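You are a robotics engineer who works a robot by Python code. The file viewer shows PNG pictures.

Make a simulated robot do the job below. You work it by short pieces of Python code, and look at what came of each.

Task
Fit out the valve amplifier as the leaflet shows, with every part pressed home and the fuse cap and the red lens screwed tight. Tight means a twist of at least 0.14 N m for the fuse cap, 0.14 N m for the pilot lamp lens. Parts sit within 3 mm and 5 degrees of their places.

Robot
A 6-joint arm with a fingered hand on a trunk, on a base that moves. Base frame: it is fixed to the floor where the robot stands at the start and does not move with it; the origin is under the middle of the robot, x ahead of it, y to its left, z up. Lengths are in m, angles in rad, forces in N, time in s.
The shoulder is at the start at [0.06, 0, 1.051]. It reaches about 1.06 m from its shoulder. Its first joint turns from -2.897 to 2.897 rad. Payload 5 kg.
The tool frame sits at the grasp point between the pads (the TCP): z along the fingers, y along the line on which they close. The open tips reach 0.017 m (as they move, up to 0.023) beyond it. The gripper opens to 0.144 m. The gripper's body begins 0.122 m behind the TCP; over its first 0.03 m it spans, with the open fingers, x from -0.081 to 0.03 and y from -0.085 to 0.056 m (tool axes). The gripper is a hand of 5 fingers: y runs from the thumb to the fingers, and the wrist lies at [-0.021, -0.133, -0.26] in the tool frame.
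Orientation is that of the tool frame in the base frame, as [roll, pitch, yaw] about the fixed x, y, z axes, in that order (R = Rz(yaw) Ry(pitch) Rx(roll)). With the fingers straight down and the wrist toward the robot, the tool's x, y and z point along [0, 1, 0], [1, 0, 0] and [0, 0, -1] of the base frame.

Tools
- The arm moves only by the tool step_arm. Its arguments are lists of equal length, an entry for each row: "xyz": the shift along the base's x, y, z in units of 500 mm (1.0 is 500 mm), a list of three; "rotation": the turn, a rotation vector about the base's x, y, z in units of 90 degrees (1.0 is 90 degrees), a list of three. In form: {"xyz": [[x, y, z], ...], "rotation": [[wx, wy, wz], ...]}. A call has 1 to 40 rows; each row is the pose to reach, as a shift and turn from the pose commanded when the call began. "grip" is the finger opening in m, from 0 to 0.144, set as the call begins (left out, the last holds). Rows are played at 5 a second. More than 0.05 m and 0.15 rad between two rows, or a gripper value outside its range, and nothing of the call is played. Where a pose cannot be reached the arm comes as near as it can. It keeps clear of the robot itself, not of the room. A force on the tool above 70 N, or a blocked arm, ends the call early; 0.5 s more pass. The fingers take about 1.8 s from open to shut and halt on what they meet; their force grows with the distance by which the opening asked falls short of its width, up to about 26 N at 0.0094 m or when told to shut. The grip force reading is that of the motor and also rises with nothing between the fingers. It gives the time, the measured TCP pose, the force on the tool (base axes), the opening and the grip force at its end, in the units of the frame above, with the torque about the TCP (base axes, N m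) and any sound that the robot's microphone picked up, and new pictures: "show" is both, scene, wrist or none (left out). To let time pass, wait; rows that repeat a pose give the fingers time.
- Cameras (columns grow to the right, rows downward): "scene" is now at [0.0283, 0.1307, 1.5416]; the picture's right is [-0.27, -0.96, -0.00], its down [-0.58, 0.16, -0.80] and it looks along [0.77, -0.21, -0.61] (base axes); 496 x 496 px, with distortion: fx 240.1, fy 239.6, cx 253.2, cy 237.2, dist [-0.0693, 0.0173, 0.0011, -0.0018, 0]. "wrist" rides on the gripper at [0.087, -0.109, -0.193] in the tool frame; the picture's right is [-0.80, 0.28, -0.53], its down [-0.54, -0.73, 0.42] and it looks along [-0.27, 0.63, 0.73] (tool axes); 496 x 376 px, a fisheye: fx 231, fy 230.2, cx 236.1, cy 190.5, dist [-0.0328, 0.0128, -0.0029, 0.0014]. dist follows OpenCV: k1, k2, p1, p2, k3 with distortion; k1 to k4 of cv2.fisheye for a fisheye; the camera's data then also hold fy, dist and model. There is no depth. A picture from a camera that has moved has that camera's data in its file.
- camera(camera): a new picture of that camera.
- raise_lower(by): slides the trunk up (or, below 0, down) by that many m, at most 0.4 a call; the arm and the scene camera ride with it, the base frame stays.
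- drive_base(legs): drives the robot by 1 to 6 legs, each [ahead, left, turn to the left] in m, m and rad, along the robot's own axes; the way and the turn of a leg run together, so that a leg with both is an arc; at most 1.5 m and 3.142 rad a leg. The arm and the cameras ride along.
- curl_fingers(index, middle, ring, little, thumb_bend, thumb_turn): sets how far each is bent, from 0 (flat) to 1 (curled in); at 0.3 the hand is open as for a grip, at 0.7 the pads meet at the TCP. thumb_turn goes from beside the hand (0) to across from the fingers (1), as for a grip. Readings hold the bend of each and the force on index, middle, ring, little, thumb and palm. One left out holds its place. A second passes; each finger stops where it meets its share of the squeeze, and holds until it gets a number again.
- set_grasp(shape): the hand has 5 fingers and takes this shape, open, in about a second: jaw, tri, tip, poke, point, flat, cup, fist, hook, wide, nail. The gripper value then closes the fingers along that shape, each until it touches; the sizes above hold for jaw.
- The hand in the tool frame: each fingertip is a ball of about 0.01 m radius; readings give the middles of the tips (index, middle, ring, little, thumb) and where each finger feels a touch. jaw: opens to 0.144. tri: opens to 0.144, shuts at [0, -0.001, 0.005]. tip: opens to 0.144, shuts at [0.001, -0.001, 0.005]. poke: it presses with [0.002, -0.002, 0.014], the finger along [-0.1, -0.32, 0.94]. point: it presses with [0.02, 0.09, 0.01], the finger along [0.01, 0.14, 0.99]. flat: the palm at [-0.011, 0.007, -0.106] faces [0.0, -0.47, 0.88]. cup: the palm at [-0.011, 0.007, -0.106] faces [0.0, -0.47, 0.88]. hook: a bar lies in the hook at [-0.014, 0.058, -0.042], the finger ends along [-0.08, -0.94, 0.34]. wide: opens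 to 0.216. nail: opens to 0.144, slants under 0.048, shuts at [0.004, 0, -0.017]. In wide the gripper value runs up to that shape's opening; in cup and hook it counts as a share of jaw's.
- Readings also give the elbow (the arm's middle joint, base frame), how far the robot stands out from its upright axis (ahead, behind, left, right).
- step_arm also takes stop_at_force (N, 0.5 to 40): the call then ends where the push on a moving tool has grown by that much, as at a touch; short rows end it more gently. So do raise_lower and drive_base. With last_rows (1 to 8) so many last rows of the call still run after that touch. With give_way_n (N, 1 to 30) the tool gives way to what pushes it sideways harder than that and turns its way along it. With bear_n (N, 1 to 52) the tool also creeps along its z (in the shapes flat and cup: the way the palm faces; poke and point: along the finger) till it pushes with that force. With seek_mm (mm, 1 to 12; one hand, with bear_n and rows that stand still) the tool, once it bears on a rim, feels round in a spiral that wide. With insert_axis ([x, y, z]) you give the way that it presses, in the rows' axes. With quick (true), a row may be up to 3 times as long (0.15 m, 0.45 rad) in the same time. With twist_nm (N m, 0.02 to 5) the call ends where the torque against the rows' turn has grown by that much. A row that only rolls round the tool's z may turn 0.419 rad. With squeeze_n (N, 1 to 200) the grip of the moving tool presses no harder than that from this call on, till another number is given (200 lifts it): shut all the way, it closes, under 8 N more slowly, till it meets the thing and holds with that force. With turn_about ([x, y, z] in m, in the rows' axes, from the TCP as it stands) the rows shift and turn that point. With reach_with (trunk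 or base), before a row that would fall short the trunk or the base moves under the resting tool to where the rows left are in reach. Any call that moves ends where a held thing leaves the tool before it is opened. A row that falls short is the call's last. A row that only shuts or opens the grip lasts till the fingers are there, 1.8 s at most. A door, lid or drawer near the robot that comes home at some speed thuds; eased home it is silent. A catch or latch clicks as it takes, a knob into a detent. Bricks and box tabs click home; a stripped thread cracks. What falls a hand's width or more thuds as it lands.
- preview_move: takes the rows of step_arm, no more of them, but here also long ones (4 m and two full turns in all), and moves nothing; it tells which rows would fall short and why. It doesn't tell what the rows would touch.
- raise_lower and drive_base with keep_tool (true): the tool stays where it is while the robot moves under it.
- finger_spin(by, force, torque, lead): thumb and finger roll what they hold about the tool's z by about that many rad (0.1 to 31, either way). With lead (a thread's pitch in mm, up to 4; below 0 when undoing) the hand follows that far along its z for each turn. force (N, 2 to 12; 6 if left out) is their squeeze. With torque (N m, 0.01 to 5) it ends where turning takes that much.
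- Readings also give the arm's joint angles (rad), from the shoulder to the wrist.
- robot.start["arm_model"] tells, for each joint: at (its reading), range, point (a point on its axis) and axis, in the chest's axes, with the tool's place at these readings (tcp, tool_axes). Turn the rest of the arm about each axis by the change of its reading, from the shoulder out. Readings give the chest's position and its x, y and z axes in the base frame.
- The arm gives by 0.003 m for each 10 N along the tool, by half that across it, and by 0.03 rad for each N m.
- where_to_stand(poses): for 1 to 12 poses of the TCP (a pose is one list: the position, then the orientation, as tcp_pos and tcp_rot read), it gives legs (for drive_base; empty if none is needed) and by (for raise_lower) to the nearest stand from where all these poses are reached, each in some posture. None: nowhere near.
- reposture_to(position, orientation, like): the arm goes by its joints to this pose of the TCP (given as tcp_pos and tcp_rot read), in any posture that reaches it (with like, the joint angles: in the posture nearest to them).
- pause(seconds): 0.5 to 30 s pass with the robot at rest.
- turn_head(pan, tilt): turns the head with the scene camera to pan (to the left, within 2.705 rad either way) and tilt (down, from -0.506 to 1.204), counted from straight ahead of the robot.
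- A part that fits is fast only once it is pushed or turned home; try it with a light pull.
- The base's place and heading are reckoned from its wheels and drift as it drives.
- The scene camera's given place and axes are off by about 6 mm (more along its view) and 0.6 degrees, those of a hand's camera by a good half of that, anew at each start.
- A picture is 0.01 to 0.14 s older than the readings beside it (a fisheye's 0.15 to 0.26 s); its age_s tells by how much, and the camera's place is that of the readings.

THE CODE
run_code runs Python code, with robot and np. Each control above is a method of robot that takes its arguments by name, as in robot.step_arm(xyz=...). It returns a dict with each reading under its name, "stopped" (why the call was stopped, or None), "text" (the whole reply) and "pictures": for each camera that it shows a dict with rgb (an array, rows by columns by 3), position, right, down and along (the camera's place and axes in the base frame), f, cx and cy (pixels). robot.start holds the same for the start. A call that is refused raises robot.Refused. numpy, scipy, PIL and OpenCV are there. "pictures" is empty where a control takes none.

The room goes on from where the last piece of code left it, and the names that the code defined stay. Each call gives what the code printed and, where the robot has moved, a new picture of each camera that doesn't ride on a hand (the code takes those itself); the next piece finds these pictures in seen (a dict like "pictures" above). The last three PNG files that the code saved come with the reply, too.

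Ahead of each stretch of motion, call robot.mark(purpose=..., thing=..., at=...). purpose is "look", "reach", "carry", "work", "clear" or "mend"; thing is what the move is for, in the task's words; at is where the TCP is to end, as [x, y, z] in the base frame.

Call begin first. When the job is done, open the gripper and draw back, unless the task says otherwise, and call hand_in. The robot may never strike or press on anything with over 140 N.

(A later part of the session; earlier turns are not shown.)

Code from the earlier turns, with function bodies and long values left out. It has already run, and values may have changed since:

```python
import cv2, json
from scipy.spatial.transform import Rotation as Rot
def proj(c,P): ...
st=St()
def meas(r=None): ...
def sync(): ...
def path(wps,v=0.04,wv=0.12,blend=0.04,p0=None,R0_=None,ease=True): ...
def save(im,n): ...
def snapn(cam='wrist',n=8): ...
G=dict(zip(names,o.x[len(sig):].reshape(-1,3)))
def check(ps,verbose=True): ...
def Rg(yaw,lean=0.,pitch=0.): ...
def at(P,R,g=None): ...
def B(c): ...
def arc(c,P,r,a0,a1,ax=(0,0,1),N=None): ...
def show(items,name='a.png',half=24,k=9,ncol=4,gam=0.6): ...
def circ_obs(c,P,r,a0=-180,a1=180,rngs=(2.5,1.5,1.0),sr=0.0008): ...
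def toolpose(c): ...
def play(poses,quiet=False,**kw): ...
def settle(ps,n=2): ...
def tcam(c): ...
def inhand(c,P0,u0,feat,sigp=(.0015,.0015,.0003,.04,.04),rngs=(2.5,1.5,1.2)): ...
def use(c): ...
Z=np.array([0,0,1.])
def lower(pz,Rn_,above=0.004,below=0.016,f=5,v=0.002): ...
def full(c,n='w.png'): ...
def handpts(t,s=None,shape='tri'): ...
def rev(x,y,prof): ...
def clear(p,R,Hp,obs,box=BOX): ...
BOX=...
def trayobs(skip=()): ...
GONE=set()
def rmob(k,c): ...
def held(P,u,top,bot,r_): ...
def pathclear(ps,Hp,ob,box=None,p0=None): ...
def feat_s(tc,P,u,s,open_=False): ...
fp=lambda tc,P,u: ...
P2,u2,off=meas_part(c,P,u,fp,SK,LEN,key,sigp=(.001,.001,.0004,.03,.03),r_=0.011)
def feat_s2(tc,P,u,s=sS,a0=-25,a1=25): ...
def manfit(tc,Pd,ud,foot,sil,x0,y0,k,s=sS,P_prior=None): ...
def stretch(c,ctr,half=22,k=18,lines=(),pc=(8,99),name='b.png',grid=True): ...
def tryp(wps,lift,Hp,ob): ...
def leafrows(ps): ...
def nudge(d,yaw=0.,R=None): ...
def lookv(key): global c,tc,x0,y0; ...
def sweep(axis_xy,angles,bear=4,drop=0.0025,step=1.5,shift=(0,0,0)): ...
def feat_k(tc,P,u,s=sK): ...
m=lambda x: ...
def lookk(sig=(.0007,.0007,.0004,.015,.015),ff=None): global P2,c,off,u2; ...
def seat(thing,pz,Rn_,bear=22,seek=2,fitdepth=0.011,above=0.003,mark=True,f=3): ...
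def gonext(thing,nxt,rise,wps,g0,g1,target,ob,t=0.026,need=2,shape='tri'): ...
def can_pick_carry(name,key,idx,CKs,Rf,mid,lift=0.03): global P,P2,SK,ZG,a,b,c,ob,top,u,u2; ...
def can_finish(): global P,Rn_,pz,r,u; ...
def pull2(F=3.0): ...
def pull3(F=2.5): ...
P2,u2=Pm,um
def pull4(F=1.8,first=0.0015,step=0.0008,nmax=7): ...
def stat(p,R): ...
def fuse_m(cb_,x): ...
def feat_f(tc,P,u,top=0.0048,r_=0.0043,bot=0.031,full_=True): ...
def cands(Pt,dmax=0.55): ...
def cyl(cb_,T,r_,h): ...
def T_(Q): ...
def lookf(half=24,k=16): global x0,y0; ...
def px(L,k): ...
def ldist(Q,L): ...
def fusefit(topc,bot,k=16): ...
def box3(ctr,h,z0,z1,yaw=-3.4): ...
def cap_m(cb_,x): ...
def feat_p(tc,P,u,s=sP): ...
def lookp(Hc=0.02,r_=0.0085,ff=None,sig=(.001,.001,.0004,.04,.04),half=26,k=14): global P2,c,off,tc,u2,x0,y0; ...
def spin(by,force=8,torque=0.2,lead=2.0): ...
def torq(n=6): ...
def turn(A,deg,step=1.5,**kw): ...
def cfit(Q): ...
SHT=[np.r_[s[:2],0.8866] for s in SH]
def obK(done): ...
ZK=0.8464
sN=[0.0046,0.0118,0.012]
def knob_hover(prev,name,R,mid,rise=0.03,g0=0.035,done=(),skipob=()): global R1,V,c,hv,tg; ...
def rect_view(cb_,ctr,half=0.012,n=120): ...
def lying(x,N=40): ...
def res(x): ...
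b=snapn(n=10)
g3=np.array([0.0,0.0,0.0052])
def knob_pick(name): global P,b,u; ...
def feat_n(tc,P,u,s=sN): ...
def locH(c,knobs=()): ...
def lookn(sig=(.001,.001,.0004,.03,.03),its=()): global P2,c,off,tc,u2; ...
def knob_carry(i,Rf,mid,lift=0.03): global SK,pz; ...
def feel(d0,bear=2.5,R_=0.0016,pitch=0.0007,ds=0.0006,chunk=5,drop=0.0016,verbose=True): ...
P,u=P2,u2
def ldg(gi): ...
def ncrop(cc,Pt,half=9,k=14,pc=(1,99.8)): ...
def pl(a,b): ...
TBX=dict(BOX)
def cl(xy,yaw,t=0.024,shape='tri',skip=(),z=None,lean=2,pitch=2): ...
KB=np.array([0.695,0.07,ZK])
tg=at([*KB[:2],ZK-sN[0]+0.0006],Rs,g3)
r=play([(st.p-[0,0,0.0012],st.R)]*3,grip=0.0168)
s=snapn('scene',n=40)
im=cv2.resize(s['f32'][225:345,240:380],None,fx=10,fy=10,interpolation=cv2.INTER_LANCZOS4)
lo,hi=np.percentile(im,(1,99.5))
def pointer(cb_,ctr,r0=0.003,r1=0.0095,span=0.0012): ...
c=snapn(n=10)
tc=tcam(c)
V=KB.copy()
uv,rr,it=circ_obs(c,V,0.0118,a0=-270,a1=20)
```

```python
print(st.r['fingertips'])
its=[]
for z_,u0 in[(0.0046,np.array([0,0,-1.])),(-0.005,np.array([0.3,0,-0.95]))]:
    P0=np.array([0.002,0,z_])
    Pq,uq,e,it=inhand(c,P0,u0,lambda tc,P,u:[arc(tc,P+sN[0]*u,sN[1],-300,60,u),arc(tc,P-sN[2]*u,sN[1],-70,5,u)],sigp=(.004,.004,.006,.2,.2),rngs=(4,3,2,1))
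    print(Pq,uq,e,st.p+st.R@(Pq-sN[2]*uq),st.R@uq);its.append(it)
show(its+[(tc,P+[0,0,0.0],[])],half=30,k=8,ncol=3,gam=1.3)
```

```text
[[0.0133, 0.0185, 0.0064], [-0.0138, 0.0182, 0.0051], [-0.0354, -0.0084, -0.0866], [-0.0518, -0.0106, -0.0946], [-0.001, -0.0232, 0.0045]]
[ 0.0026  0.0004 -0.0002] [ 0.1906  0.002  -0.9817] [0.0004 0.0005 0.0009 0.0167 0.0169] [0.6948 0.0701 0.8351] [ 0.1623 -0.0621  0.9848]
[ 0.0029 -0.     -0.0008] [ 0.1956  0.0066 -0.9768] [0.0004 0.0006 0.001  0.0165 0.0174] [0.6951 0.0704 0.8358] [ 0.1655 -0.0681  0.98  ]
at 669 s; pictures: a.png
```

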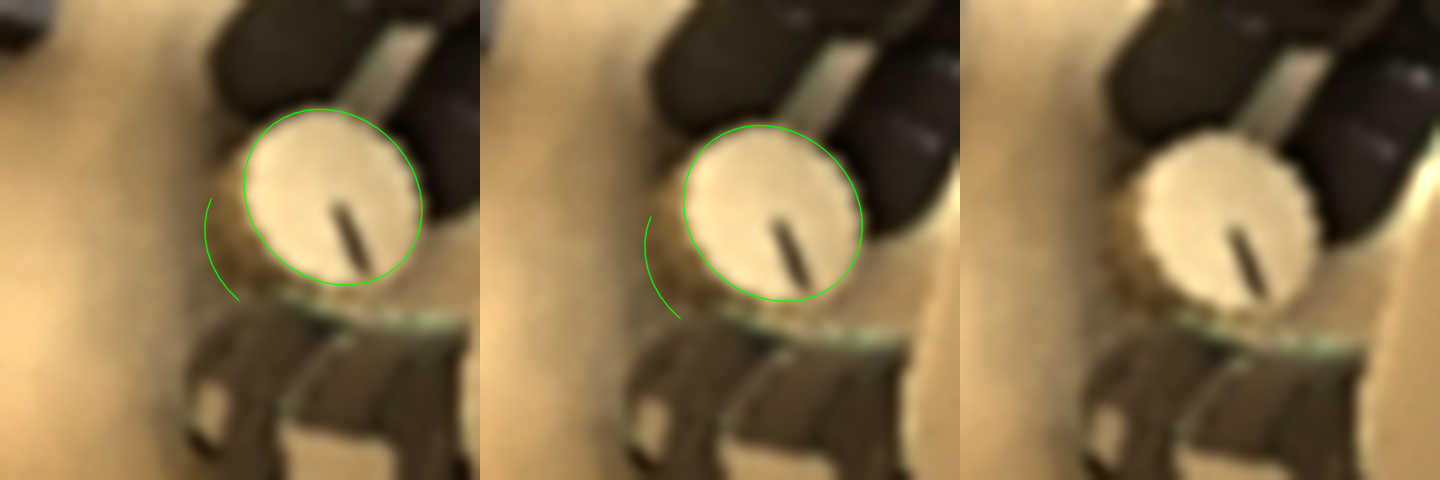

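```python
G['knB']=np.array([0.695,0.0695,ZK]);GONE.discard('knB')
R1=Rg(56,0,0);hv=at([0.695,0.0695,0.872],R1,g3)
p_=st.p.copy();R_=st.R.copy()
up=[(p_,R_)]*2+path([(p_+[0,0,0.024],R_)],v=0.03)[:-1]
ps=settle(path([(p_+[0,0,0.034],Rg(-90,0,0)),(p_+[0,0,0.036],Rg(-20,0,0)),(p_+[0,0,0.034],Rg(40,0,0)),hv],p0=up[-1][0],R0_=R_,v=0.04,wv=0.13,blend=0.01),2)
print(pathclear(up+ps,handpts(0.0255,0.03),trayobs(),TBX));assert check(up+ps)
robot.mark(purpose='mend',thing='knob',at=list(map(float,hv[0])))
r=play(up+ps,grip=0.034)
c=snapn(n=10);use(c);V=G['knB'].copy();uv,rr,it=circ_obs(c,V,0.0118,a0=-300,a1=60);V[:2]=it[1][:2];print(V,rr,pointer(B(c),V))
show([it],half=30,k=10)
```

```text
(np.float64(6.2), 'knB', 0)
n=30 leaf 0.054 wall 0.047 shelf 0.221 ikerr 0.0000 dqmax 0.58 qend [-0.23  0.35  0.    1.91  0.72  0.65 -1.61] ['every row is in reach']
stopped: None | time_s=675.7 tcp_pos=[0.6951, 0.0682, 0.8777] tcp_rot=[-3.141, -0.002, 2.54] force=[-0.6, -1.1, -1.4] mean force=[-0.2, -0.19, 0.25] wrist_torque=[-0.01, 0.02, 0.04] width=0.0354 gripper_force=0.2 finger forces=[0.0, 0.1, 0.0, 0.0, 0.1, 0.1]
[0.6956 0.0691 0.8464] 0.011748439635989184 (np.float64(106.0), np.float64(108.0), np.float64(-0.2), 0.41)
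at 676 s; pictures: scene, a.png
```

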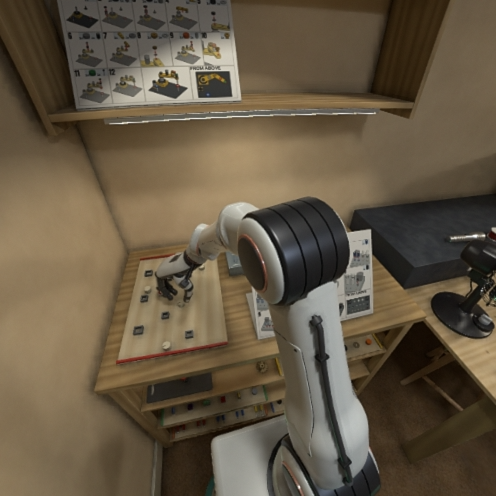

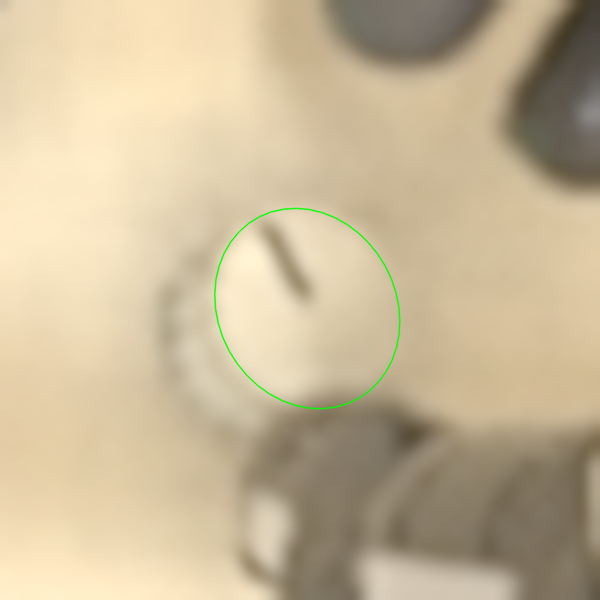

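```python
def relptr(c,P,u):
    """pointer direction in the tool frame, as a unit vector"""
    tc=tcam(c);top=P+sN[0]*u;e1=np.cross([0,1.,0],u);e1/=np.linalg.norm(e1);e2=np.cross(u,e1)
    im=c['f32'].mean(2).astype(np.float32);rs=np.linspace(0.003,0.0095,14)
    def val(a,o):
        d=np.cos(np.radians(a))*e1+np.sin(np.radians(a))*e2;n=np.cross(u,d)
        def s_(k):
            uv=proj(tc,top+rs[:,None]*d+n*(o+k)).astype(np.float32);return cv2.remap(im,uv[None,:,0],uv[None,:,1],cv2.INTER_CUBIC)[0]
        m=s_(0);return np.mean((np.minimum(s_(0.002),s_(-0.002))-m)/(m+10))
    an=np.arange(0,360,2.);a0=an[np.argmax([val(a,0) for a in an])]
    v,a,o=max((val(a,o),a,o) for a in np.arange(a0-14,a0+14.1,0.5) for o in np.linspace(-.001,.001,11))
    a=(a+a0)/2 if abs(a-a0)<5 else a
    return np.cos(np.radians(a))*e1+np.sin(np.radians(a))*e2,round(float(v),2),round(o*1e3,1)
def wang(R,d): w_=R@d;return round(float(np.degrees(np.arctan2(w_[1],w_[0]))),1)
def knob_pick(name,dz=0.0015,mark=True):
    global b,P,u,dP
    tg=at([V[0],V[1],ZK-sN[0]+dz],R1,g3)
    if mark: robot.mark(purpose='reach',thing='knob',at=list(map(float,tg[0])))
    r=play(settle(path([(tg[0]+[0,0,0.016],R1),tg],v=0.015,blend=0.006),1),quiet=True);print(r['tcp_pos'],tg[0],r['force'],r['finger forces'])
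    r=play([(st.p,st.R)]*2,grip=0.0,squeeze_n=4);print(r['fingertips'])
    b=snapn(n=10);pg,Rg_=toolpose(b);P0=Rg_.T@(np.array([V[0],V[1],ZK-sN[0]])-pg);u0=Rg_.T@Z
    P,u,e,it=inhand(b,P0,u0,lambda tc,P,u:[arc(tc,P+sN[0]*u,sN[1],-270,20,u)],sigp=(.0012,.0015,.0002,.003,.003));print('P0',P0,'P',P,u)
    assert min(np.array(r['finger forces'])[[0,1,4]])>0.3 and abs(P[0])<0.004
    use(b);GONE.add(name);dP,q_,o_=relptr(b,P,u);print('pointer',wang(st.R,dP),q_,o_,'at place yaw -58:',wang(Rg(-58,2,2),dP));return it
R1=Rg(51.3,2,2)
it=knob_pick('knB');show([it],half=30,k=10)
```

```text
[0.6963, 0.0703, 0.849] [0.6956 0.0689 0.8485] [0.5, 0.9, -0.5] [0.0, 0.1, 0.0, 0.0, 0.1, 0.1]
stopped: None | time_s=678.3 tcp_pos=[0.6967, 0.069, 0.8495] tcp_rot=[3.105, -0.037, 2.471] force=[-0.1, -0.3, 0.0] mean force=[-0.18, 0.13, 0.36] wrist_torque=[0.04, -0.01, 0.01] width=0.0188 gripper_force=3.4 finger forces=[1.0, 1.5, 0.0, 0.0, 2.4, 0.0]
    touch : [[0.0069, 0.0132, 0.0051], [-0.0073, 0.0122, 0.005], None, None, [0.0, -0.0095, 0.005]]
[[0.0128, 0.0197, 0.0063], [-0.0131, 0.018, 0.0063], [-0.0348, -0.0094, -0.0828], [-0.0512, -0.0112, -0.0915], [0.0003, -0.0195, 0.005]]
P0 [ 0.0006 -0.0003  0.0072] P [0.0006 0.0025 0.0071] [ 0.0372  0.0371 -0.9986]
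pointer 107.3 0.36 0.0 at place yaw -58: -2.3
at 678 s; pictures: scene, a.png
```

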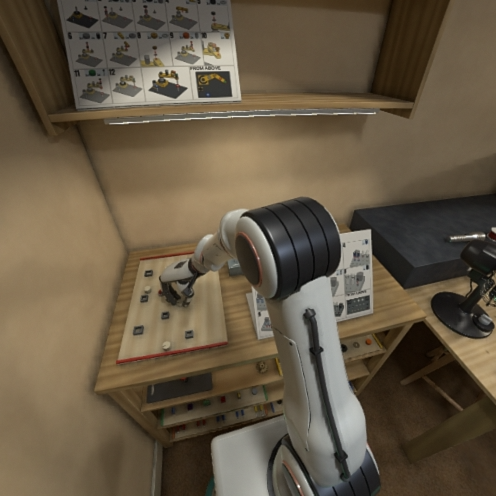

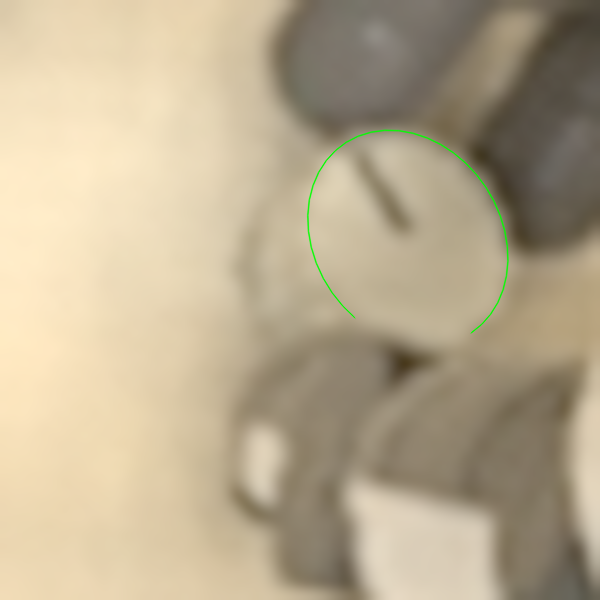

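```python
Rf=Rg(-58,2,2)
r=knob_carry(0,Rf,[(np.array([0.73,0.06,0.9]),Rg(10,2,2)),(np.array([0.775,-0.01,0.92]),Rg(-35,2,2)),(np.array([0.805,-0.14,0.935]),Rg(-57,2,2))],lift=0.02)
P[1]-=0.002
lookn();d_,q_,o_=relptr(c,P2,u2);print('pointer',wang(st.R,d_),q_,o_)
```

```text
clearance (np.float64(6.4), 'c2', 22)
n=25 leaf 0.037 wall 0.159 shelf 0.161 ikerr 0.0000 dqmax 0.56 qend [-0.11  0.49  0.    1.63 -1.09  1.    1.38] ['every row is in reach']
stopped: None | time_s=683.8 tcp_pos=[0.8234, -0.2082, 0.909] tcp_rot=[3.106, -0.032, 0.559] force=[-0.2, -0.1, -0.6] mean force=[0.09, -0.33, -0.37] wrist_torque=[0.0, -0.02, 0.01] width=0.0157 gripper_force=26.3 finger forces=[11.3, 13.7, 0.0, 0.0, 23.1, 0.0]
    touch : [[0.0089, 0.0138, 0.0049], [-0.0077, 0.0119, 0.0051], None, None, [-0.0001, -0.0092, 0.0046]]
[[0.0133, 0.0179, 0.0046], [-0.0119, 0.0164, 0.0049], [-0.0367, -0.0059, -0.0933], [-0.0533, -0.0084, -0.1007], [0.0004, -0.0166, 0.0049]]
locH 4 res 0.31 0.55 [-0.0006  0.0002 -0.0001  0.0001  0.0005 -0.0006]
[0.0009 0.0022 0.0068] [-0.0059  0.0679 -0.9977] [0.0002 0.0002 0.0004 0.0171 0.0138]
off [ 0.2 -1.7 -3.1] [-0.0144 -0.0481  0.9987] [ 0.8226 -0.208   0.9083] [ 0.8234 -0.2082  0.909 ]
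pointer -2.8 0.32 -0.4
at 684 s; pictures: scene, a.png
```

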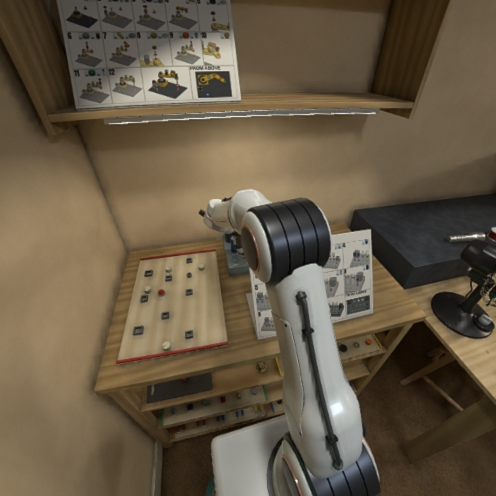

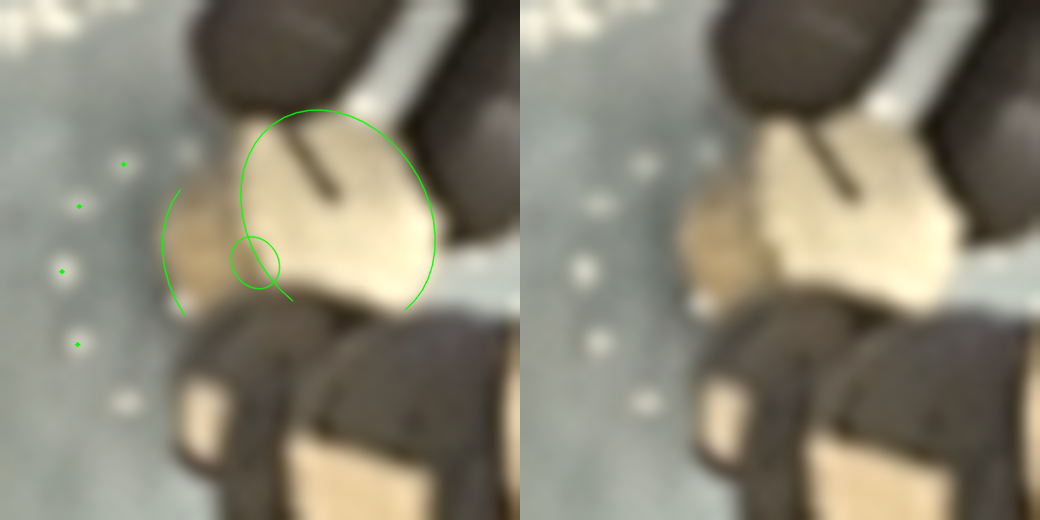

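```python
robot.mark(purpose='work',thing='knob',at=[0.823,-0.2093,0.894])
pz=st.p+np.array([0.0003,-0.0013,-0.0031]);zc=meas()[0][2]-0.0031;tgm=meas()[0]+[0.0003,-0.0013,-0.0031]
r=lower(pz,st.R,above=0.002,below=0.013,f=3,v=0.0015);print('meas-target',((meas()[0]-tgm)*1e3).round(1))
```

```text
stopped: stopped in row 11: the force on the tool changed by as much as was asked; the commanded pose now lies on the row's line, as far along as the tool got | time_s=686.5 tcp_pos=[0.8232, -0.2094, 0.8952] tcp_rot=[3.107, -0.034, 0.558] force=[2.9, 1.2, -1.8] wrist_torque=[0.0, -0.06, 0.03] width=0.0157 gripper_force=26.2 finger forces=[12.4, 12.9, 0.1, 0.1, 22.6, 0.0]
    touch : [[0.0097, 0.0119, 0.0054], [-0.0079, 0.0129, 0.0044], None, None, [0.0, -0.0101, 0.0045]]
    heard : snap
depth mm 10.0 side [ 0.3 -0.1]
meas-target [ -0.5   0.1 -10.7]
at 686 s; pictures: scene
```

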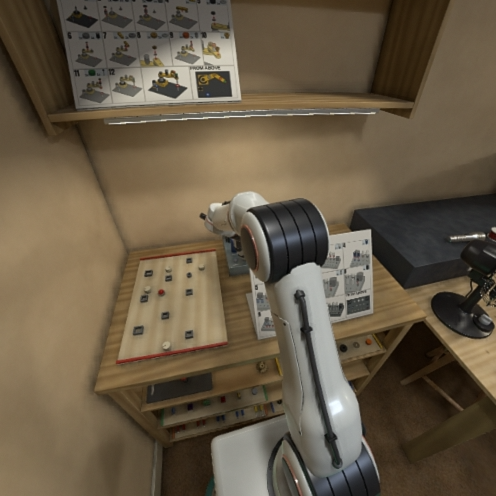

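```python
sync();z0=st.p[2]
r=play([(st.p-[0,0,0.0015],st.R),(st.p-[0,0,0.003],st.R),(st.p-[0,0,0.003],st.R),(st.p-[0,0,0.003],st.R)]);print('sank',(z0-meas()[0][2])*1e3)
ok=pull4(F=1.5,first=0.003,step=0.0008,nmax=4);print(ok)
```

```text
stopped: None | time_s=687.3 tcp_pos=[0.8233, -0.2095, 0.8948] tcp_rot=[3.105, -0.035, 0.558] force=[1.1, 3.7, 4.4] mean force=[0.83, 2.84, 3.56] wrist_torque=[-0.01, -0.01, 0.03] width=0.0158 gripper_force=25.7 finger forces=[12.0, 12.7, 0.0, 0.0, 24.1, 0.1]
    touch : [[0.01, 0.012, 0.0045], [-0.0085, 0.011, 0.0049], None, None, [0.0002, -0.0098, 0.0037]]
sank 0.39999999999995595
 pull 0.4 [2.1, 3.61, -1.35] [1.9, 3.3, -1.2] None
 pull 0.5 [3.41, 1.89, -3.39] [3.4, 2.3, -4.5] None
True
at 689 s; pictures: scene
```

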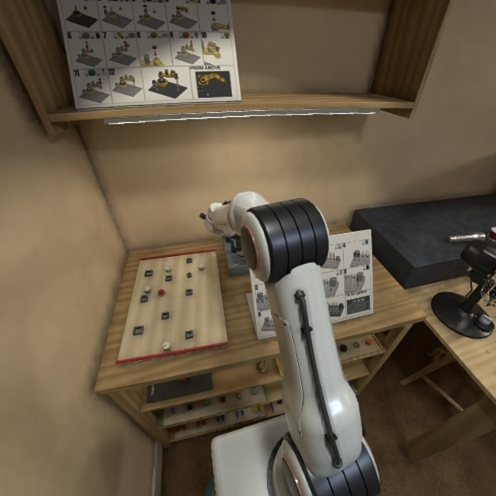

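```python
KN=[0]
TH={'knA':107,'knC':257,'knD':85,'knE':300}
def placeclear(i,psi,lean,pitch,t=0.0205,s=0.0235):
    R=Rg(psi,lean,pitch);p_=np.array([*SHT[i][:2],0.8895])-R@np.array([0,0.001,0.0052]);o=obK(list(range(i)));o.pop(f's{i}')
    d,k=clear(p_,R,handpts(t,s),o,BOX);return round(d*1e3,1),k
for i in range(1,5):
    print(i,[(psi,)+placeclear(i,psi,2,2) for psi in(-70,-66,-62,-58,-54,-50,-46,-42)])
    print('   pitch-3',[(psi,)+placeclear(i,psi,2,-3) for psi in(-70,-66,-62,-58,-54,-50,-46,-42)])
    print('   stat',[(psi,stat(np.array([*SHT[i][:2],0.895]),Rg(psi,2,2))[0]) for psi in(-66,-58,-50,-42)])
for y_,pi_ in[(-116,2),(-108,2),(-108,-3),(-100,2)]:
    print('knE',y_,pi_,stat(*at([*G['knE'][:2],0.8433],Rg(y_,2,pi_),g3)))
for y_ in(-110,-100,-58,-30,-15,-4,10):
    print('knC',y_,stat(*at([*G['knC'][:2],0.8433],Rg(y_,2,2),g3)))
for y_ in(45,51,59,65):
    print('knA',y_,stat(*at([*G['knA'][:2],0.8433],Rg(y_,2,2),g3)),cl(G['knA'],y_,t=0.0235,skip=('knA',),z=0.8440))
for y_ in(29,33,37,41):
    print('knD',y_,stat(*at([*G['knD'][:2],0.8433],Rg(y_,2,2),g3)),cl(G['knD'],y_,t=0.026,skip=('knD',),z=0.8440))
```

```text
1 [(-70, np.float64(0.9), 's0'), (-66, np.float64(2.5), 's0'), (-62, np.float64(4.3), 's0'), (-58, np.float64(3.2), 'pre1'), (-54, np.float64(0.8), 'pre1'), (-50, np.float64(-1.2), 'pre1'), (-46, np.float64(-2.8), 'pre1'), (-42, np.float64(-3.8), 'pre1')]
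   pitch-3 [(-70, np.float64(1.2), 's2'), (-66, np.float64(1.8), 's2'), (-62, np.float64(2.9), 's2'), (-58, np.float64(1.5), 'pre1'), (-54, np.float64(-1.4), 'pre1'), (-50, np.float64(-4.0), 'pre1'), (-46, np.float64(-6.1), 'pre1'), (-42, np.float64(-7.6), 'pre1')]
   stat [(-66, 43), (-58, 33), (-50, 23), (-42, 16)]
2 [(-70, np.float64(0.8), 's1'), (-66, np.float64(2.4), 's1'), (-62, np.float64(4.2), 's1'), (-58, np.float64(3.0), 'pre2'), (-54, np.float64(1.4), 'pre2'), (-50, np.float64(0.4), 'pre2'), (-46, np.float64(-0.1), 'pre2'), (-42, np.float64(0.1), 'pre2')]
   pitch-3 [(-70, np.float64(1.3), 's3'), (-66, np.float64(1.9), 's3'), (-62, np.float64(2.7), 'pre2'), (-58, np.float64(0.2), 'pre2'), (-54, np.float64(-1.9), 'pre2'), (-50, np.float64(-3.4), 'pre2'), (-46, np.float64(-4.2), 'pre2'), (-42, np.float64(-4.2), 'pre2')]
   stat [(-66, 40), (-58, 33), (-50, 23), (-42, 16)]
3 [(-70, np.float64(1.0), 's2'), (-66, np.float64(2.6), 's2'), (-62, np.float64(4.4), 's2'), (-58, np.float64(5.6), 'pre3'), (-54, np.float64(4.9), 'pre3'), (-50, np.float64(4.7), 'pre3'), (-46, np.float64(5.2), 'pre3'), (-42, np.float64(6.1), 'pre3')]
   pitch-3 [(-70, np.float64(1.3), 's4'), (-66, np.float64(1.9), 's4'), (-62, np.float64(3.0), 's4'), (-58, np.float64(1.9), 'pre3'), (-54, np.float64(0.9), 'pre3'), (-50, np.float64(0.5), 'pre3'), (-46, np.float64(0.8), 'pre3'), (-42, np.float64(1.8), 'pre3')]
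   stat [(-66, 40), (-58, 33), (-50, 23), (-42, 15)]
4 [(-70, np.float64(0.9), 's3'), (-66, np.float64(2.5), 's3'), (-62, np.float64(4.3), 's3'), (-58, np.float64(6.2), 's3'), (-54, np.float64(8.1), 's3'), (-50, np.float64(10.1), 'pre3'), (-46, np.float64(6.9), 'pre3'), (-42, np.float64(3.7), 'pre3')]
   pitch-3 [(-70, np.float64(2.8), 's3'), (-66, np.float64(4.2), 's3'), (-62, np.float64(5.7), 's3'), (-58, np.float64(7.3), 's3'), (-54, np.float64(8.9), 'fcap'), (-50, np.float64(7.1), 'fcap'), (-46, np.float64(5.8), 'fcap'), (-42, np.float64(3.2), 'pre3')]
   stat [(-66, 40), (-58, 32), (-50, 23), (-42, 15)]
knE -116 2 (186, -13, np.float64(83.1), array([-1.19,  2.25,  1.73]))
knE -108 2 (184, -15, np.float64(80.5), array([-1.39,  2.5 ,  1.4 ]))
knE -108 -3 (176, 7, np.float64(64.7), array([-1.32,  2.45,  1.42]))
knE -100 2 (195, -15, np.float64(64.0), array([-1.3 ,  2.27,  1.47]))
knC -110 (119, 47, np.float64(15.9), array([-1.61,  2.6 ,  1.14]))
knC -100 (134, 65, np.float64(0.0), array([-1.38,  2.22,  1.35]))
knC -58 (155, 141, np.float64(0.0), array([-1.13,  1.24,  1.48]))
knC -30 (117, 130, np.float64(0.0), array([-1.07,  0.73,  1.32]))
knC -15 (86, 129, np.float64(0.0), array([-0.93,  0.49,  1.09]))
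knC -4 (65, 130, np.float64(0.0), array([-0.66,  0.33,  0.72]))
knC 10 (41, 132, np.float64(0.0), array([ 0.09,  0.27, -0.21]))
knA 45 (162, 153, np.float64(0.0), array([ 1.42,  0.25, -1.76])) (np.float64(-2.0), 'rail')
knA 51 (149, 151, np.float64(0.0), array([ 1.31,  0.35, -1.82])) (np.float64(-1.5), 'rail')
knA 59 (132, 149, np.float64(0.0), array([ 1.18,  0.48, -1.9 ])) (np.float64(-0.3), 'rail')
knA 65 (120, 148, np.float64(0.0), array([ 1.09,  0.58, -1.96])) (np.float64(1.1), 'rail')
knD 29 (175, 77, np.float64(0.0), array([ 0.15,  0.3 , -0.31])) (np.float64(1.4), 'rectC')
knD 33 (168, 75, np.float64(0.0), array([ 0.33,  0.33, -0.56])) (np.float64(3.0), 'rectC')
knD 37 (161, 73, np.float64(0.0), array([ 0.45,  0.37, -0.77])) (np.float64(4.6), 'rectC')
knD 41 (155, 71, np.float64(0.0), array([ 0.54,  0.42, -0.94])) (np.float64(6.2), 'rectC')
at 689 s; pictures: none, as the robot has not moved
```

```python
def knob_hover(prev,name,R,mid,rise=0.026,g0=0.0225,g1=0.034,done=(),skipob=(),need=2):
    global R1,c,V,hv,tg,TH_
    R1=R;V=G[name].copy();V[2]=ZK;hv=at([V[0],V[1],0.872],R1,g3);tg=at([V[0],V[1],ZK-sN[0]+0.0015],R1,g3);assert check([tg],False)
    o=obK(list(done));o.update(trayobs());[o.pop(k_) for k_ in skipob];n0=len(st.log)
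    r=gonext(prev,'knob',rise,mid+[(hv[0]+[0,0,0.018],R1),hv],g0,g1,tg[0],o,t=g0/2+0.0095,shape='tri',need=need);print('heard',[L.get('heard') for L in st.log[n0:]])
    c=snapn(n=10);use(c);uv,rr,it=circ_obs(c,V,0.0118,a0=-300,a1=60);print(name,it[1],V,rr);V[:2]=it[1][:2];pt=pointer(B(c),V);TH_=(pt[0]+pt[1])/2;print('pointer',pt);return it
sync()
it=knob_hover('knob','knC',Rg(-100,2,2),[(np.array([0.815,-0.15,0.945]),Rg(-62,2,2)),(np.array([0.835,-0.07,0.93]),Rg(-85,2,2))],done=[0],skipob=('s0',))
show([it],half=30,k=10);full(c)
```

```text
clear (np.float64(4.7), 'c2', 1)
n=13 leaf 0.054 wall 0.065 shelf 0.143 ikerr 0.0000 dqmax 0.29 qend [-0.39  1.24  0.    0.41 -1.44  2.3   1.25] ['every row is in reach']
stopped: None | time_s=694.4 tcp_pos=[0.8605, -0.0185, 0.8786] tcp_rot=[3.104, -0.04, -0.177] force=[0.7, 0.3, 0.4] mean force=[0.26, -0.13, -0.13] wrist_torque=[-0.02, 0.01, 0.03] width=0.0351 gripper_force=0.1 finger forces=[0.0, 0.0, 0.0, 0.0, 0.0, 0.1]
heard [None, None]
knC [ 0.8622 -0.0194  0.8464] [ 0.8604 -0.0193  0.8464] 0.011440812525927617
pointer (np.float64(257.0), np.float64(265.0), np.float64(-0.8), 0.36)
at 694 s; pictures: scene, a.png, w.png
```

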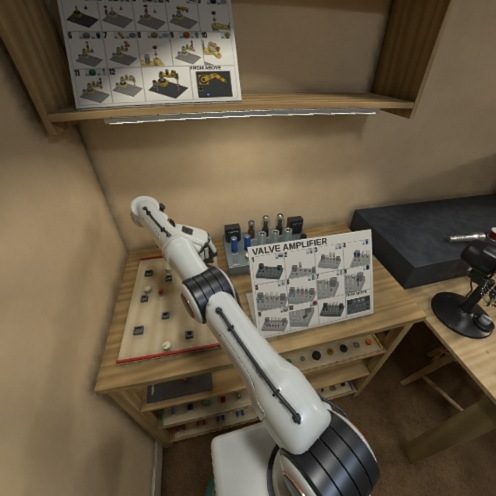

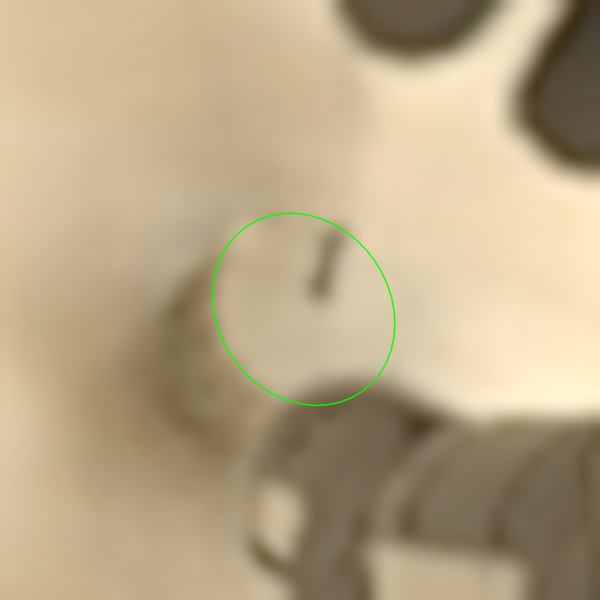

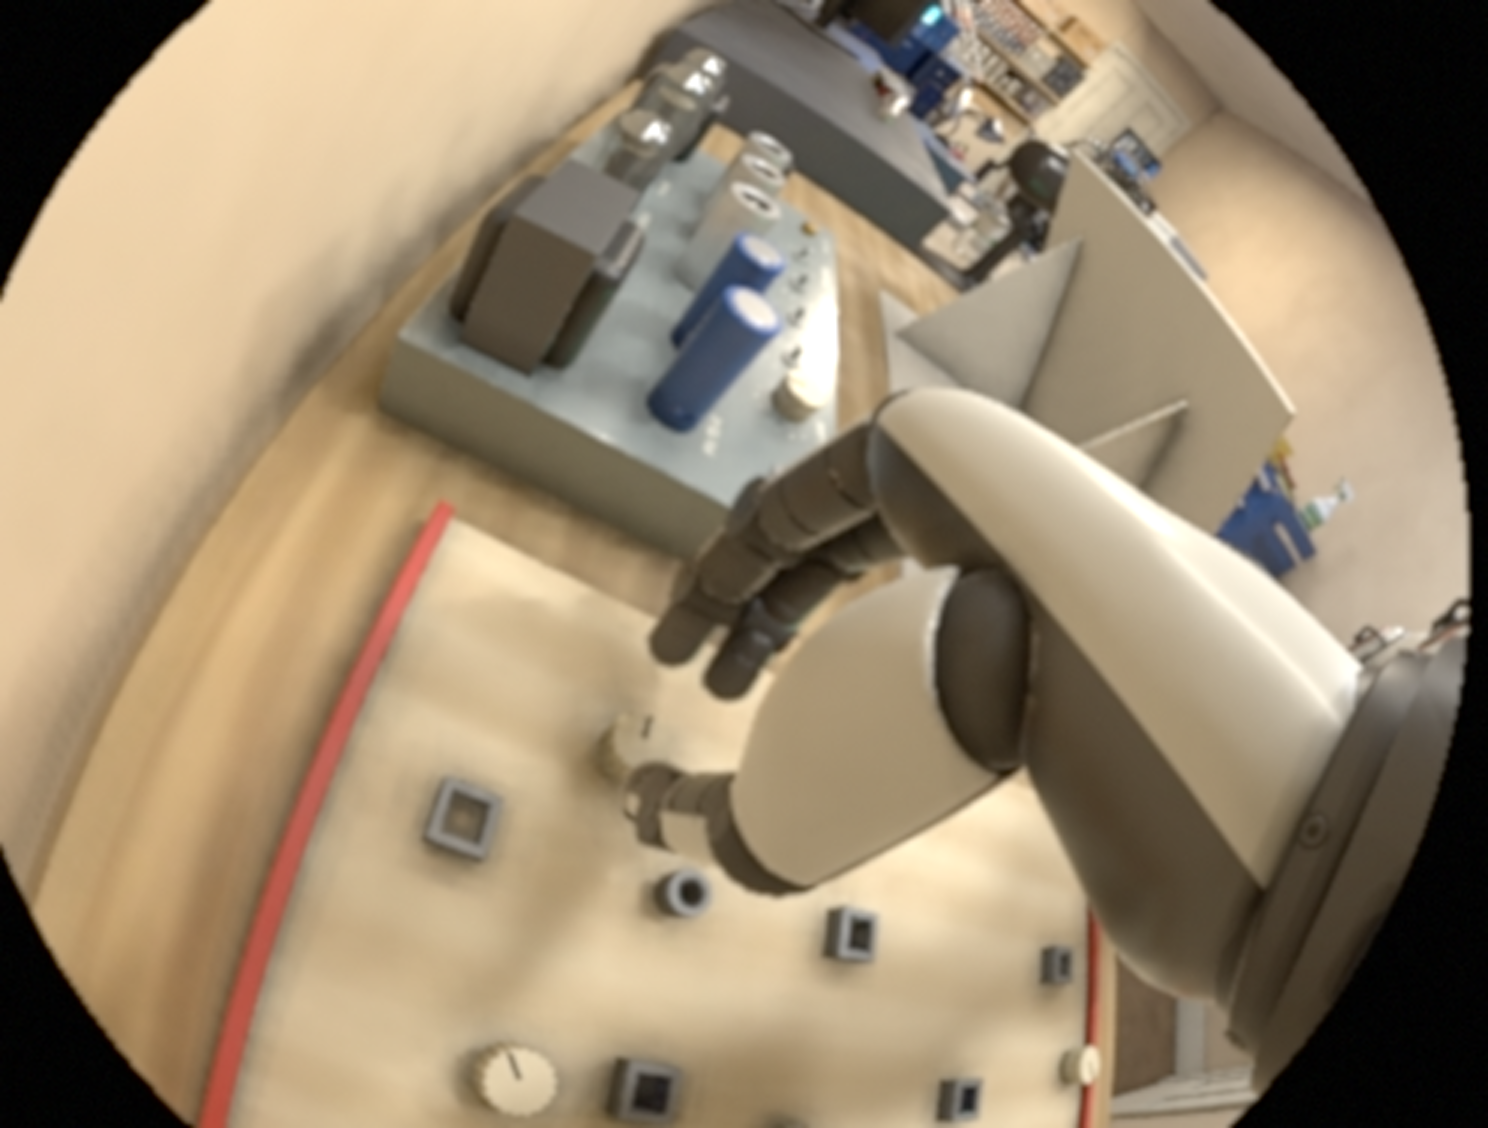

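```python
print(G['fuse'])
FH={'fh':rev(*G['fuse'][:2],[(.828,.01),(.842,.01),(.8425,0)])}
V[:2]=[0.8613,-0.0194]
for y_ in(-100,-80,-60,-45,-35):
    p_,R_=at([V[0],V[1],ZK-sN[0]+0.0005],Rg(y_,2,2),g3);o=trayobs(('knC',));o.update(FH);print(y_,clear(p_,R_,handpts(0.026,0.029),o,TBX))
it=knob_pick('knC',dz=0.0005,mark=False);show([it],half=30,k=10)
```

```text
[0.8301 0.0334 0.8362]
-100 (np.float64(0.020851718421831398), 'fh')
-80 (np.float64(0.010376196279805069), 'fh')
-60 (np.float64(0.006120967360163716), 'fh')
-45 (np.float64(0.008614041463431869), 'fh')
-35 (np.float64(0.0127094284888149), 'fh')
[0.8607, -0.0192, 0.8474] [ 0.8612 -0.0192  0.8475] [0.7, 0.4, 0.8] [0.0, 0.1, 0.1, 0.0, 0.6, 0.1]
stopped: None | time_s=697.2 tcp_pos=[0.8608, -0.0193, 0.8474] tcp_rot=[3.11, -0.037, -0.174] force=[-0.1, 0.7, 0.7] mean force=[-0.07, 0.24, 0.78] wrist_torque=[0.0, -0.01, 0.02] width=0.0176 gripper_force=3.2 finger forces=[1.6, 1.8, 0.0, 0.0, 3.3, 0.0]
    touch : [[0.0064, 0.011, 0.0046], [-0.0092, 0.0114, 0.0057], None, None, [0.0011, -0.0128, 0.006]]
[[0.0126, 0.0181, 0.0059], [-0.0131, 0.0197, 0.0055], [-0.0352, -0.01, -0.0832], [-0.0509, -0.011, -0.0918], [-0.0004, -0.0207, 0.0036]]
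P0 [ 0.0004 -0.      0.0054] P [-0.0005  0.0016  0.0054] [ 0.0366  0.0318 -0.9988]
pointer -93.9 0.41 0.4 at place yaw -58: -51.8
at 697 s; pictures: scene, a.png
```

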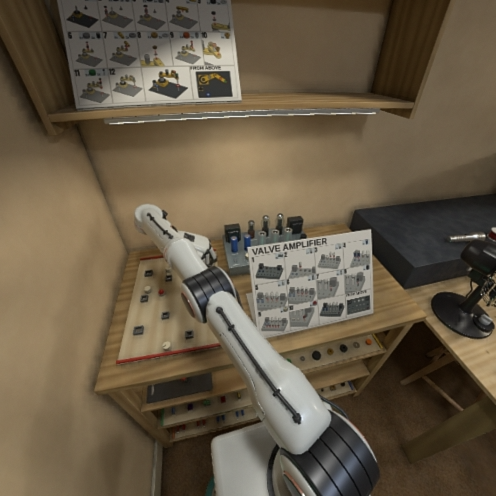

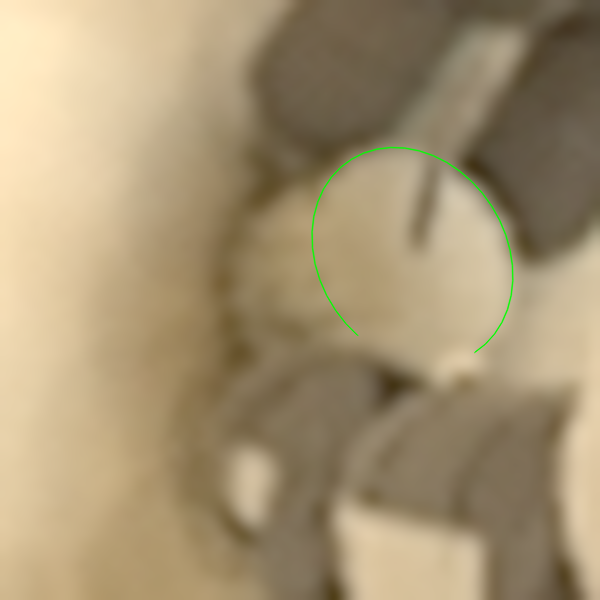

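```python
def ratchet(name,dest,y0,y1,y2,lift=0.003,mid=()):
    """turn the held knob from hand yaw y0 to y1, stand it at dest, swing the open hand to y2"""
    global V,R1,c,TH_
    z0=(st.p+st.R@P)[2];a0=st.p+st.R@P;D=np.array([dest[0],dest[1],z0]);Ra=Rg(y1,2,2)
    wps=[(st.p+[0,0,lift],st.R)]+list(mid)+[at(D+[0,0,lift],Ra,P),at(D,Ra,P)]
    ps=settle(path(wps,v=0.025 if len(mid) else 0.006,wv=0.12,blend=0.012 if len(mid) else 0.004),1);assert check(ps)
    o=trayobs((name,));o.update(FH);print(pathclear(ps,handpts(0.019,0.021),o,TBX))
    robot.mark(purpose='work',thing='knob',at=list(map(float,ps[-1][0])))
    r=play(ps,squeeze_n=8,grip=0.0,quiet=True);print(r['tcp_pos'],ps[-1][0],r['force'],r['finger forces'])
    V=np.array([dest[0],dest[1],ZK]);R1=Rg(y2,2,2);tg=at([V[0],V[1],ZK-sN[0]+0.0015],R1,g3)
    ps=[(st.p,st.R)]*2+settle(path([at([V[0],V[1],ZK-sN[0]+0.004],Rg((y1+y2)/2,2,2),g3),(tg[0]+[0,0,0.001],R1)],v=0.01,wv=0.12,blend=0.005),2);assert check(ps)
    print(pathclear(ps,handpts(0.026,0.029),o,TBX))
    robot.mark(purpose='reach',thing='knob',at=list(map(float,tg[0])))
    r=play(ps,grip=0.033,quiet=True);print(r['tcp_pos'],ps[-1][0],r['force'],r['finger forces'])
    c=snapn(n=10);use(c);uv,rr,it=circ_obs(c,V,0.0118,a0=-300,a1=60);print(name,it[1],V,rr);V[:2]=it[1][:2];pt=pointer(B(c),V);TH_=(pt[0]+pt[1])/2;print('pointer',pt);return it
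a0=st.p+st.R@P
it=ratchet('knC',a0[:2],-100,-38,-89.6);show([it],half=30,k=10)
```

```text
n=14 leaf 0.129 wall 0.065 shelf 0.205 ikerr 0.0000 dqmax 0.17 qend [-0.35  0.68  0.    1.5  -1.1   0.87  1.39] ['every row is in reach']
(np.float64(13.5), 'fh', 7)
[0.8586, -0.0213, 0.8472] [ 0.8589 -0.0195  0.8472] [0.4, -0.3, -0.2] [3.1, 4.4, 0.0, 0.0, 6.6, 0.0]
n=14 leaf 0.129 wall 0.088 shelf 0.205 ikerr 0.0000 dqmax 0.14 qend [-0.4   1.08  0.    0.78 -1.24  1.89  1.47] ['every row is in reach']
(np.float64(8.3), 'fh', 5)
[0.8589, -0.0197, 0.8493] [ 0.86   -0.0207  0.8495] [-0.7, -0.3, 0.4] [0.0, 0.1, 0.1, 0.0, 0.1, 0.0]
knC [ 0.8612 -0.0213  0.8464] [ 0.8601 -0.0209  0.8464] 0.011785175685572732
pointer (np.float64(323.0), np.float64(325.0), np.float64(-0.2), 0.39)
at 704 s; pictures: scene, a.png
```

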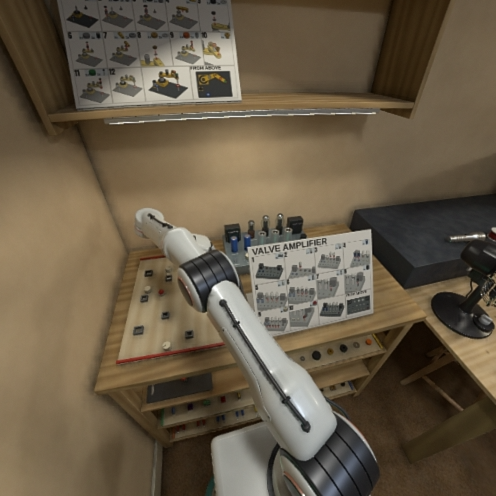

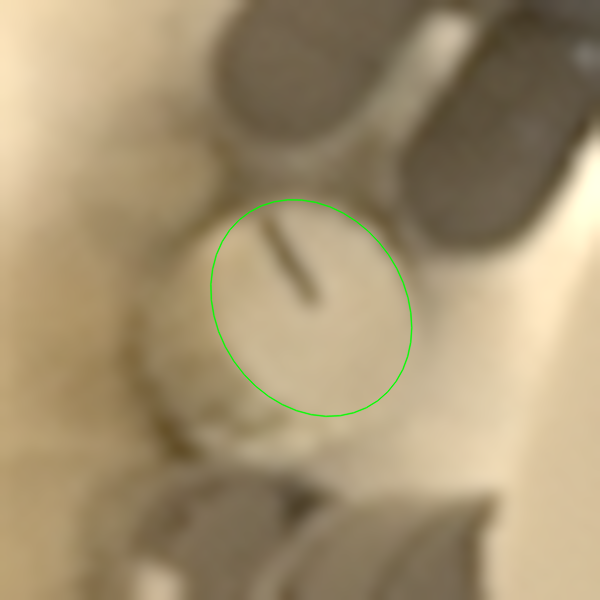

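```python
def knob_close(name,dz=0.0015):
    global b,P,u,dP
    tg=at([V[0],V[1],ZK-sN[0]+dz],R1,g3)
    r=play([tg]*2,quiet=True);r=play([tg]*2,grip=0.0,squeeze_n=4);print(r['fingertips'],tg[0])
    b=snapn(n=10);pg,Rg_=toolpose(b);P0=Rg_.T@(np.array([V[0],V[1],ZK-sN[0]])-pg);u0=Rg_.T@Z
    P,u,e,it=inhand(b,P0,u0,lambda tc,P,u:[arc(tc,P+sN[0]*u,sN[1],-270,20,u)],sigp=(.0012,.0015,.0002,.003,.003));print('P0',P0,'P',P,u)
    assert min(np.array(r['finger forces'])[[0,1,4]])>0.3 and abs(P[0])<0.004
    use(b);GONE.add(name);dP,q_,o_=relptr(b,P,u);print('pointer',wang(st.R,dP),q_,o_,'place yaw wanted:',round(-58-2.3-wang(Rg(-58,2,2),dP),1));return it
R1=Rg(-93.2,2,2);it=knob_close('knC')
psi=-58-2.3-wang(Rg(-58,2,2),dP);assert -64<psi<-56
Rf=Rg(psi,2,2)
r=knob_carry(1,Rf,[(np.array([0.83,-0.08,0.93]),Rg(-78,2,2)),(np.array([0.808,-0.17,0.94]),Rg(-62,2,2))],lift=0.025)
lookn(sig=(.001,.001,.0004,.012,.012),its=[it]);d_,q_,o_=relptr(c,P2,u2);print('pointer',wang(st.R,d_),q_,o_)
```

```text
stopped: None | time_s=706.1 tcp_pos=[0.8628, -0.0224, 0.8485] tcp_rot=[3.105, -0.033, -0.055] force=[0.6, 0.9, 0.9] mean force=[-0.1, -0.04, 0.38] wrist_torque=[-0.01, 0.02, -0.02] width=0.0156 gripper_force=2.8 finger forces=[1.3, 2.8, 0.0, 0.1, 3.7, 0.1]
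    touch : [[0.007, 0.0088, 0.0051], [-0.0083, 0.01, 0.0055], None, None, [0.0002, -0.0132, 0.0052]]
[[0.0109, 0.0163, 0.0058], [-0.0117, 0.0174, 0.0061], [-0.0359, -0.0098, -0.0839], [-0.0508, -0.0107, -0.0921], [0.0008, -0.0222, 0.0043]] [ 0.861  -0.0211  0.8485]
P0 [-0.0012 -0.001   0.007 ] P [-0.001   0.0002  0.0071] [ 0.0332  0.0377 -0.9987]
pointer -39.3 0.36 0.4 place yaw wanted: -56.2
clearance (np.float64(5.1), 'pre1', 11)
n=14 leaf 0.040 wall 0.077 shelf 0.148 ikerr 0.0000 dqmax 0.25 qend [-0.02  0.48  0.    1.65 -1.07  0.9   1.33] ['every row is in reach']
stopped: None | time_s=709.0 tcp_pos=[0.8232, -0.2569, 0.9086] tcp_rot=[3.11, -0.037, 0.587] force=[-0.6, 0.1, 0.8] mean force=[-0.3, -0.15, -0.5] wrist_torque=[-0.03, 0.05, 0.01] width=0.0131 gripper_force=26.1 finger forces=[11.0, 15.3, 0.0, 0.1, 24.2, 0.1]
    touch : [[0.008, 0.0089, 0.0055], [-0.0076, 0.0104, 0.0055], None, None, [-0.0002, -0.0117, 0.0051]]
[[0.013, 0.0133, 0.0046], [-0.0117, 0.0174, 0.0061], [-0.0367, -0.0065, -0.0925], [-0.0512, -0.008, -0.1004], [0.0004, -0.0203, 0.0043]]
locH 9 res 0.2 0.53 [-0.001  -0.001  -0.0007 -0.0004  0.0009 -0.0004]
[-0.001   0.0006  0.0072] [ 0.023   0.046  -0.9987] [0.0002 0.0002 0.0004 0.0101 0.0087]
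off [ 1.9  0.6 -1.5] [-0.0025 -0.0192  0.9998] [ 0.8216 -0.2582  0.9073] [ 0.8232 -0.2569  0.9086]
pointer -6.4 0.37 -0.4
at 709 s; pictures: scene, a.png
```

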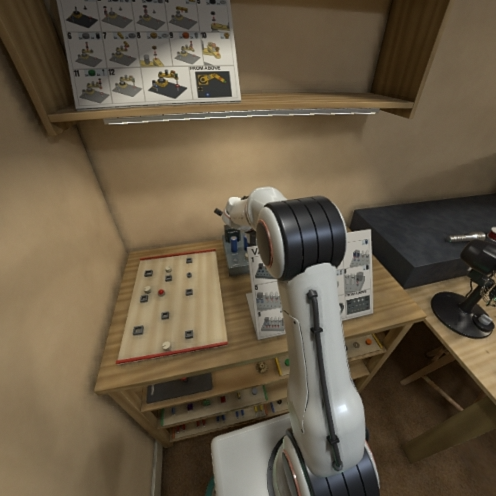

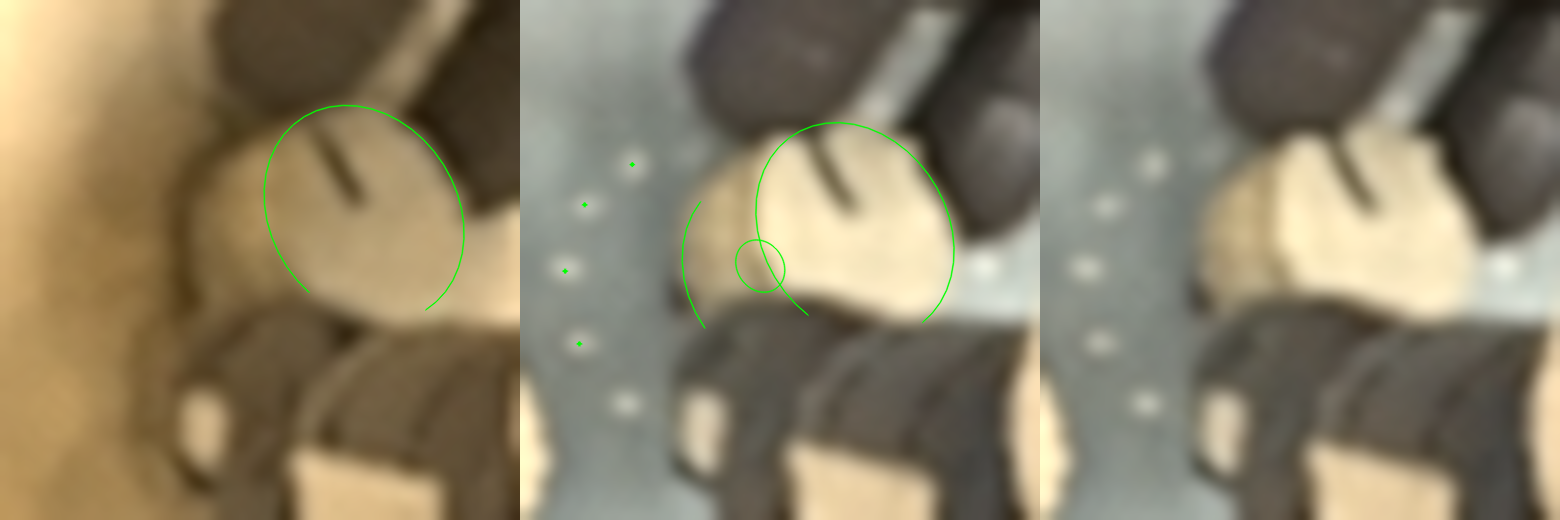

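```python
def knob_seat(dxy,dyaw=0.,f=3):
    global pz
    Rz=Rot.from_euler('z',dyaw,degrees=True).as_matrix();bot=st.p+st.R@(P2-sN[2]*u2);Rn_=Rz@st.R
    d=np.array([dxy[0],dxy[1],off[2]]);pz=bot+d+Rz@(st.p-bot);tgm=meas()[0]+(pz-st.p)
    robot.mark(purpose='work',thing='knob',at=list(map(float,tgm-[0,0,0.0107])))
    r=lower(pz,Rn_,above=min(0.002,-off[2]),below=0.0135,f=f,v=0.0015);print('meas-target',((meas()[0]-tgm)*1e3).round(1));sync();return r
def knob_test():
    sync();z0=st.p[2]
    r=play([(st.p-[0,0,0.0015],st.R),(st.p-[0,0,0.003],st.R),(st.p-[0,0,0.003],st.R)],quiet=True);print('press',r['force'],r.get('heard'),'sank',round((z0-meas()[0][2])*1e3,1))
    return pull4(F=1.2,first=0.003,step=0.0008,nmax=4)
r=knob_seat((0.0017,0.0007),1.0)
if r.get('heard')=='snap': print(knob_test())
```

```text
stopped: stopped in row 6: the force on the tool changed by as much as was asked; the commanded pose now lies on the row's line, as far along as the tool got | time_s=710.8 tcp_pos=[0.8245, -0.2587, 0.9037] tcp_rot=[3.112, -0.035, 0.604] force=[-0.2, 0.0, 0.7] wrist_torque=[0.0, 0.05, 0.02] width=0.0131 gripper_force=25.9 finger forces=[11.0, 15.7, 0.0, 0.0, 24.6, 0.0]
    touch : [[0.0083, 0.0089, 0.0049], [-0.0079, 0.011, 0.0066], None, None, [-0.0006, -0.012, 0.0044]]
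depth mm 2.1 side [ 1.2 -1.2]
meas-target [-0.4 -2.5 -3.4]
at 711 s; pictures: scene
```

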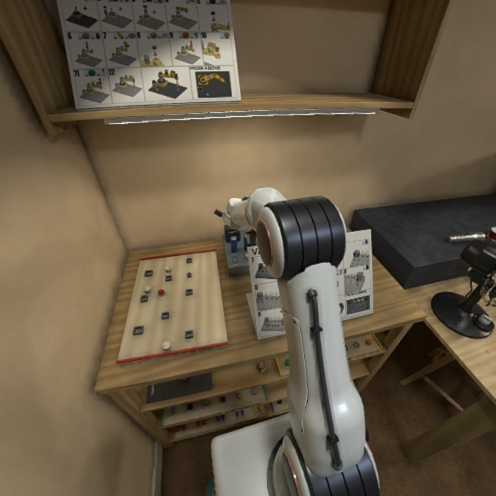

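```python
lookn(sig=(.001,.001,.0004,.012,.012));d_,q_,o_=relptr(c,P2,u2);print('pointer',wang(st.R,d_),q_,o_)
```

```text
locH 9 res 0.15 0.7 [-0.0001 -0.0004 -0.0005  0.0001  0.0002  0.0003]
[-0.0009  0.0005  0.0069] [ 0.0231  0.0474 -0.9986] [0.0002 0.0002 0.0004 0.0101 0.0085]
off [-0.6  0.8  2. ] [-0.     -0.0197  0.9998] [ 0.8242 -0.2585  0.9035] [ 0.8245 -0.2587  0.9037]
pointer -3.9 0.36 -0.4
at 711 s; pictures: a.png
```

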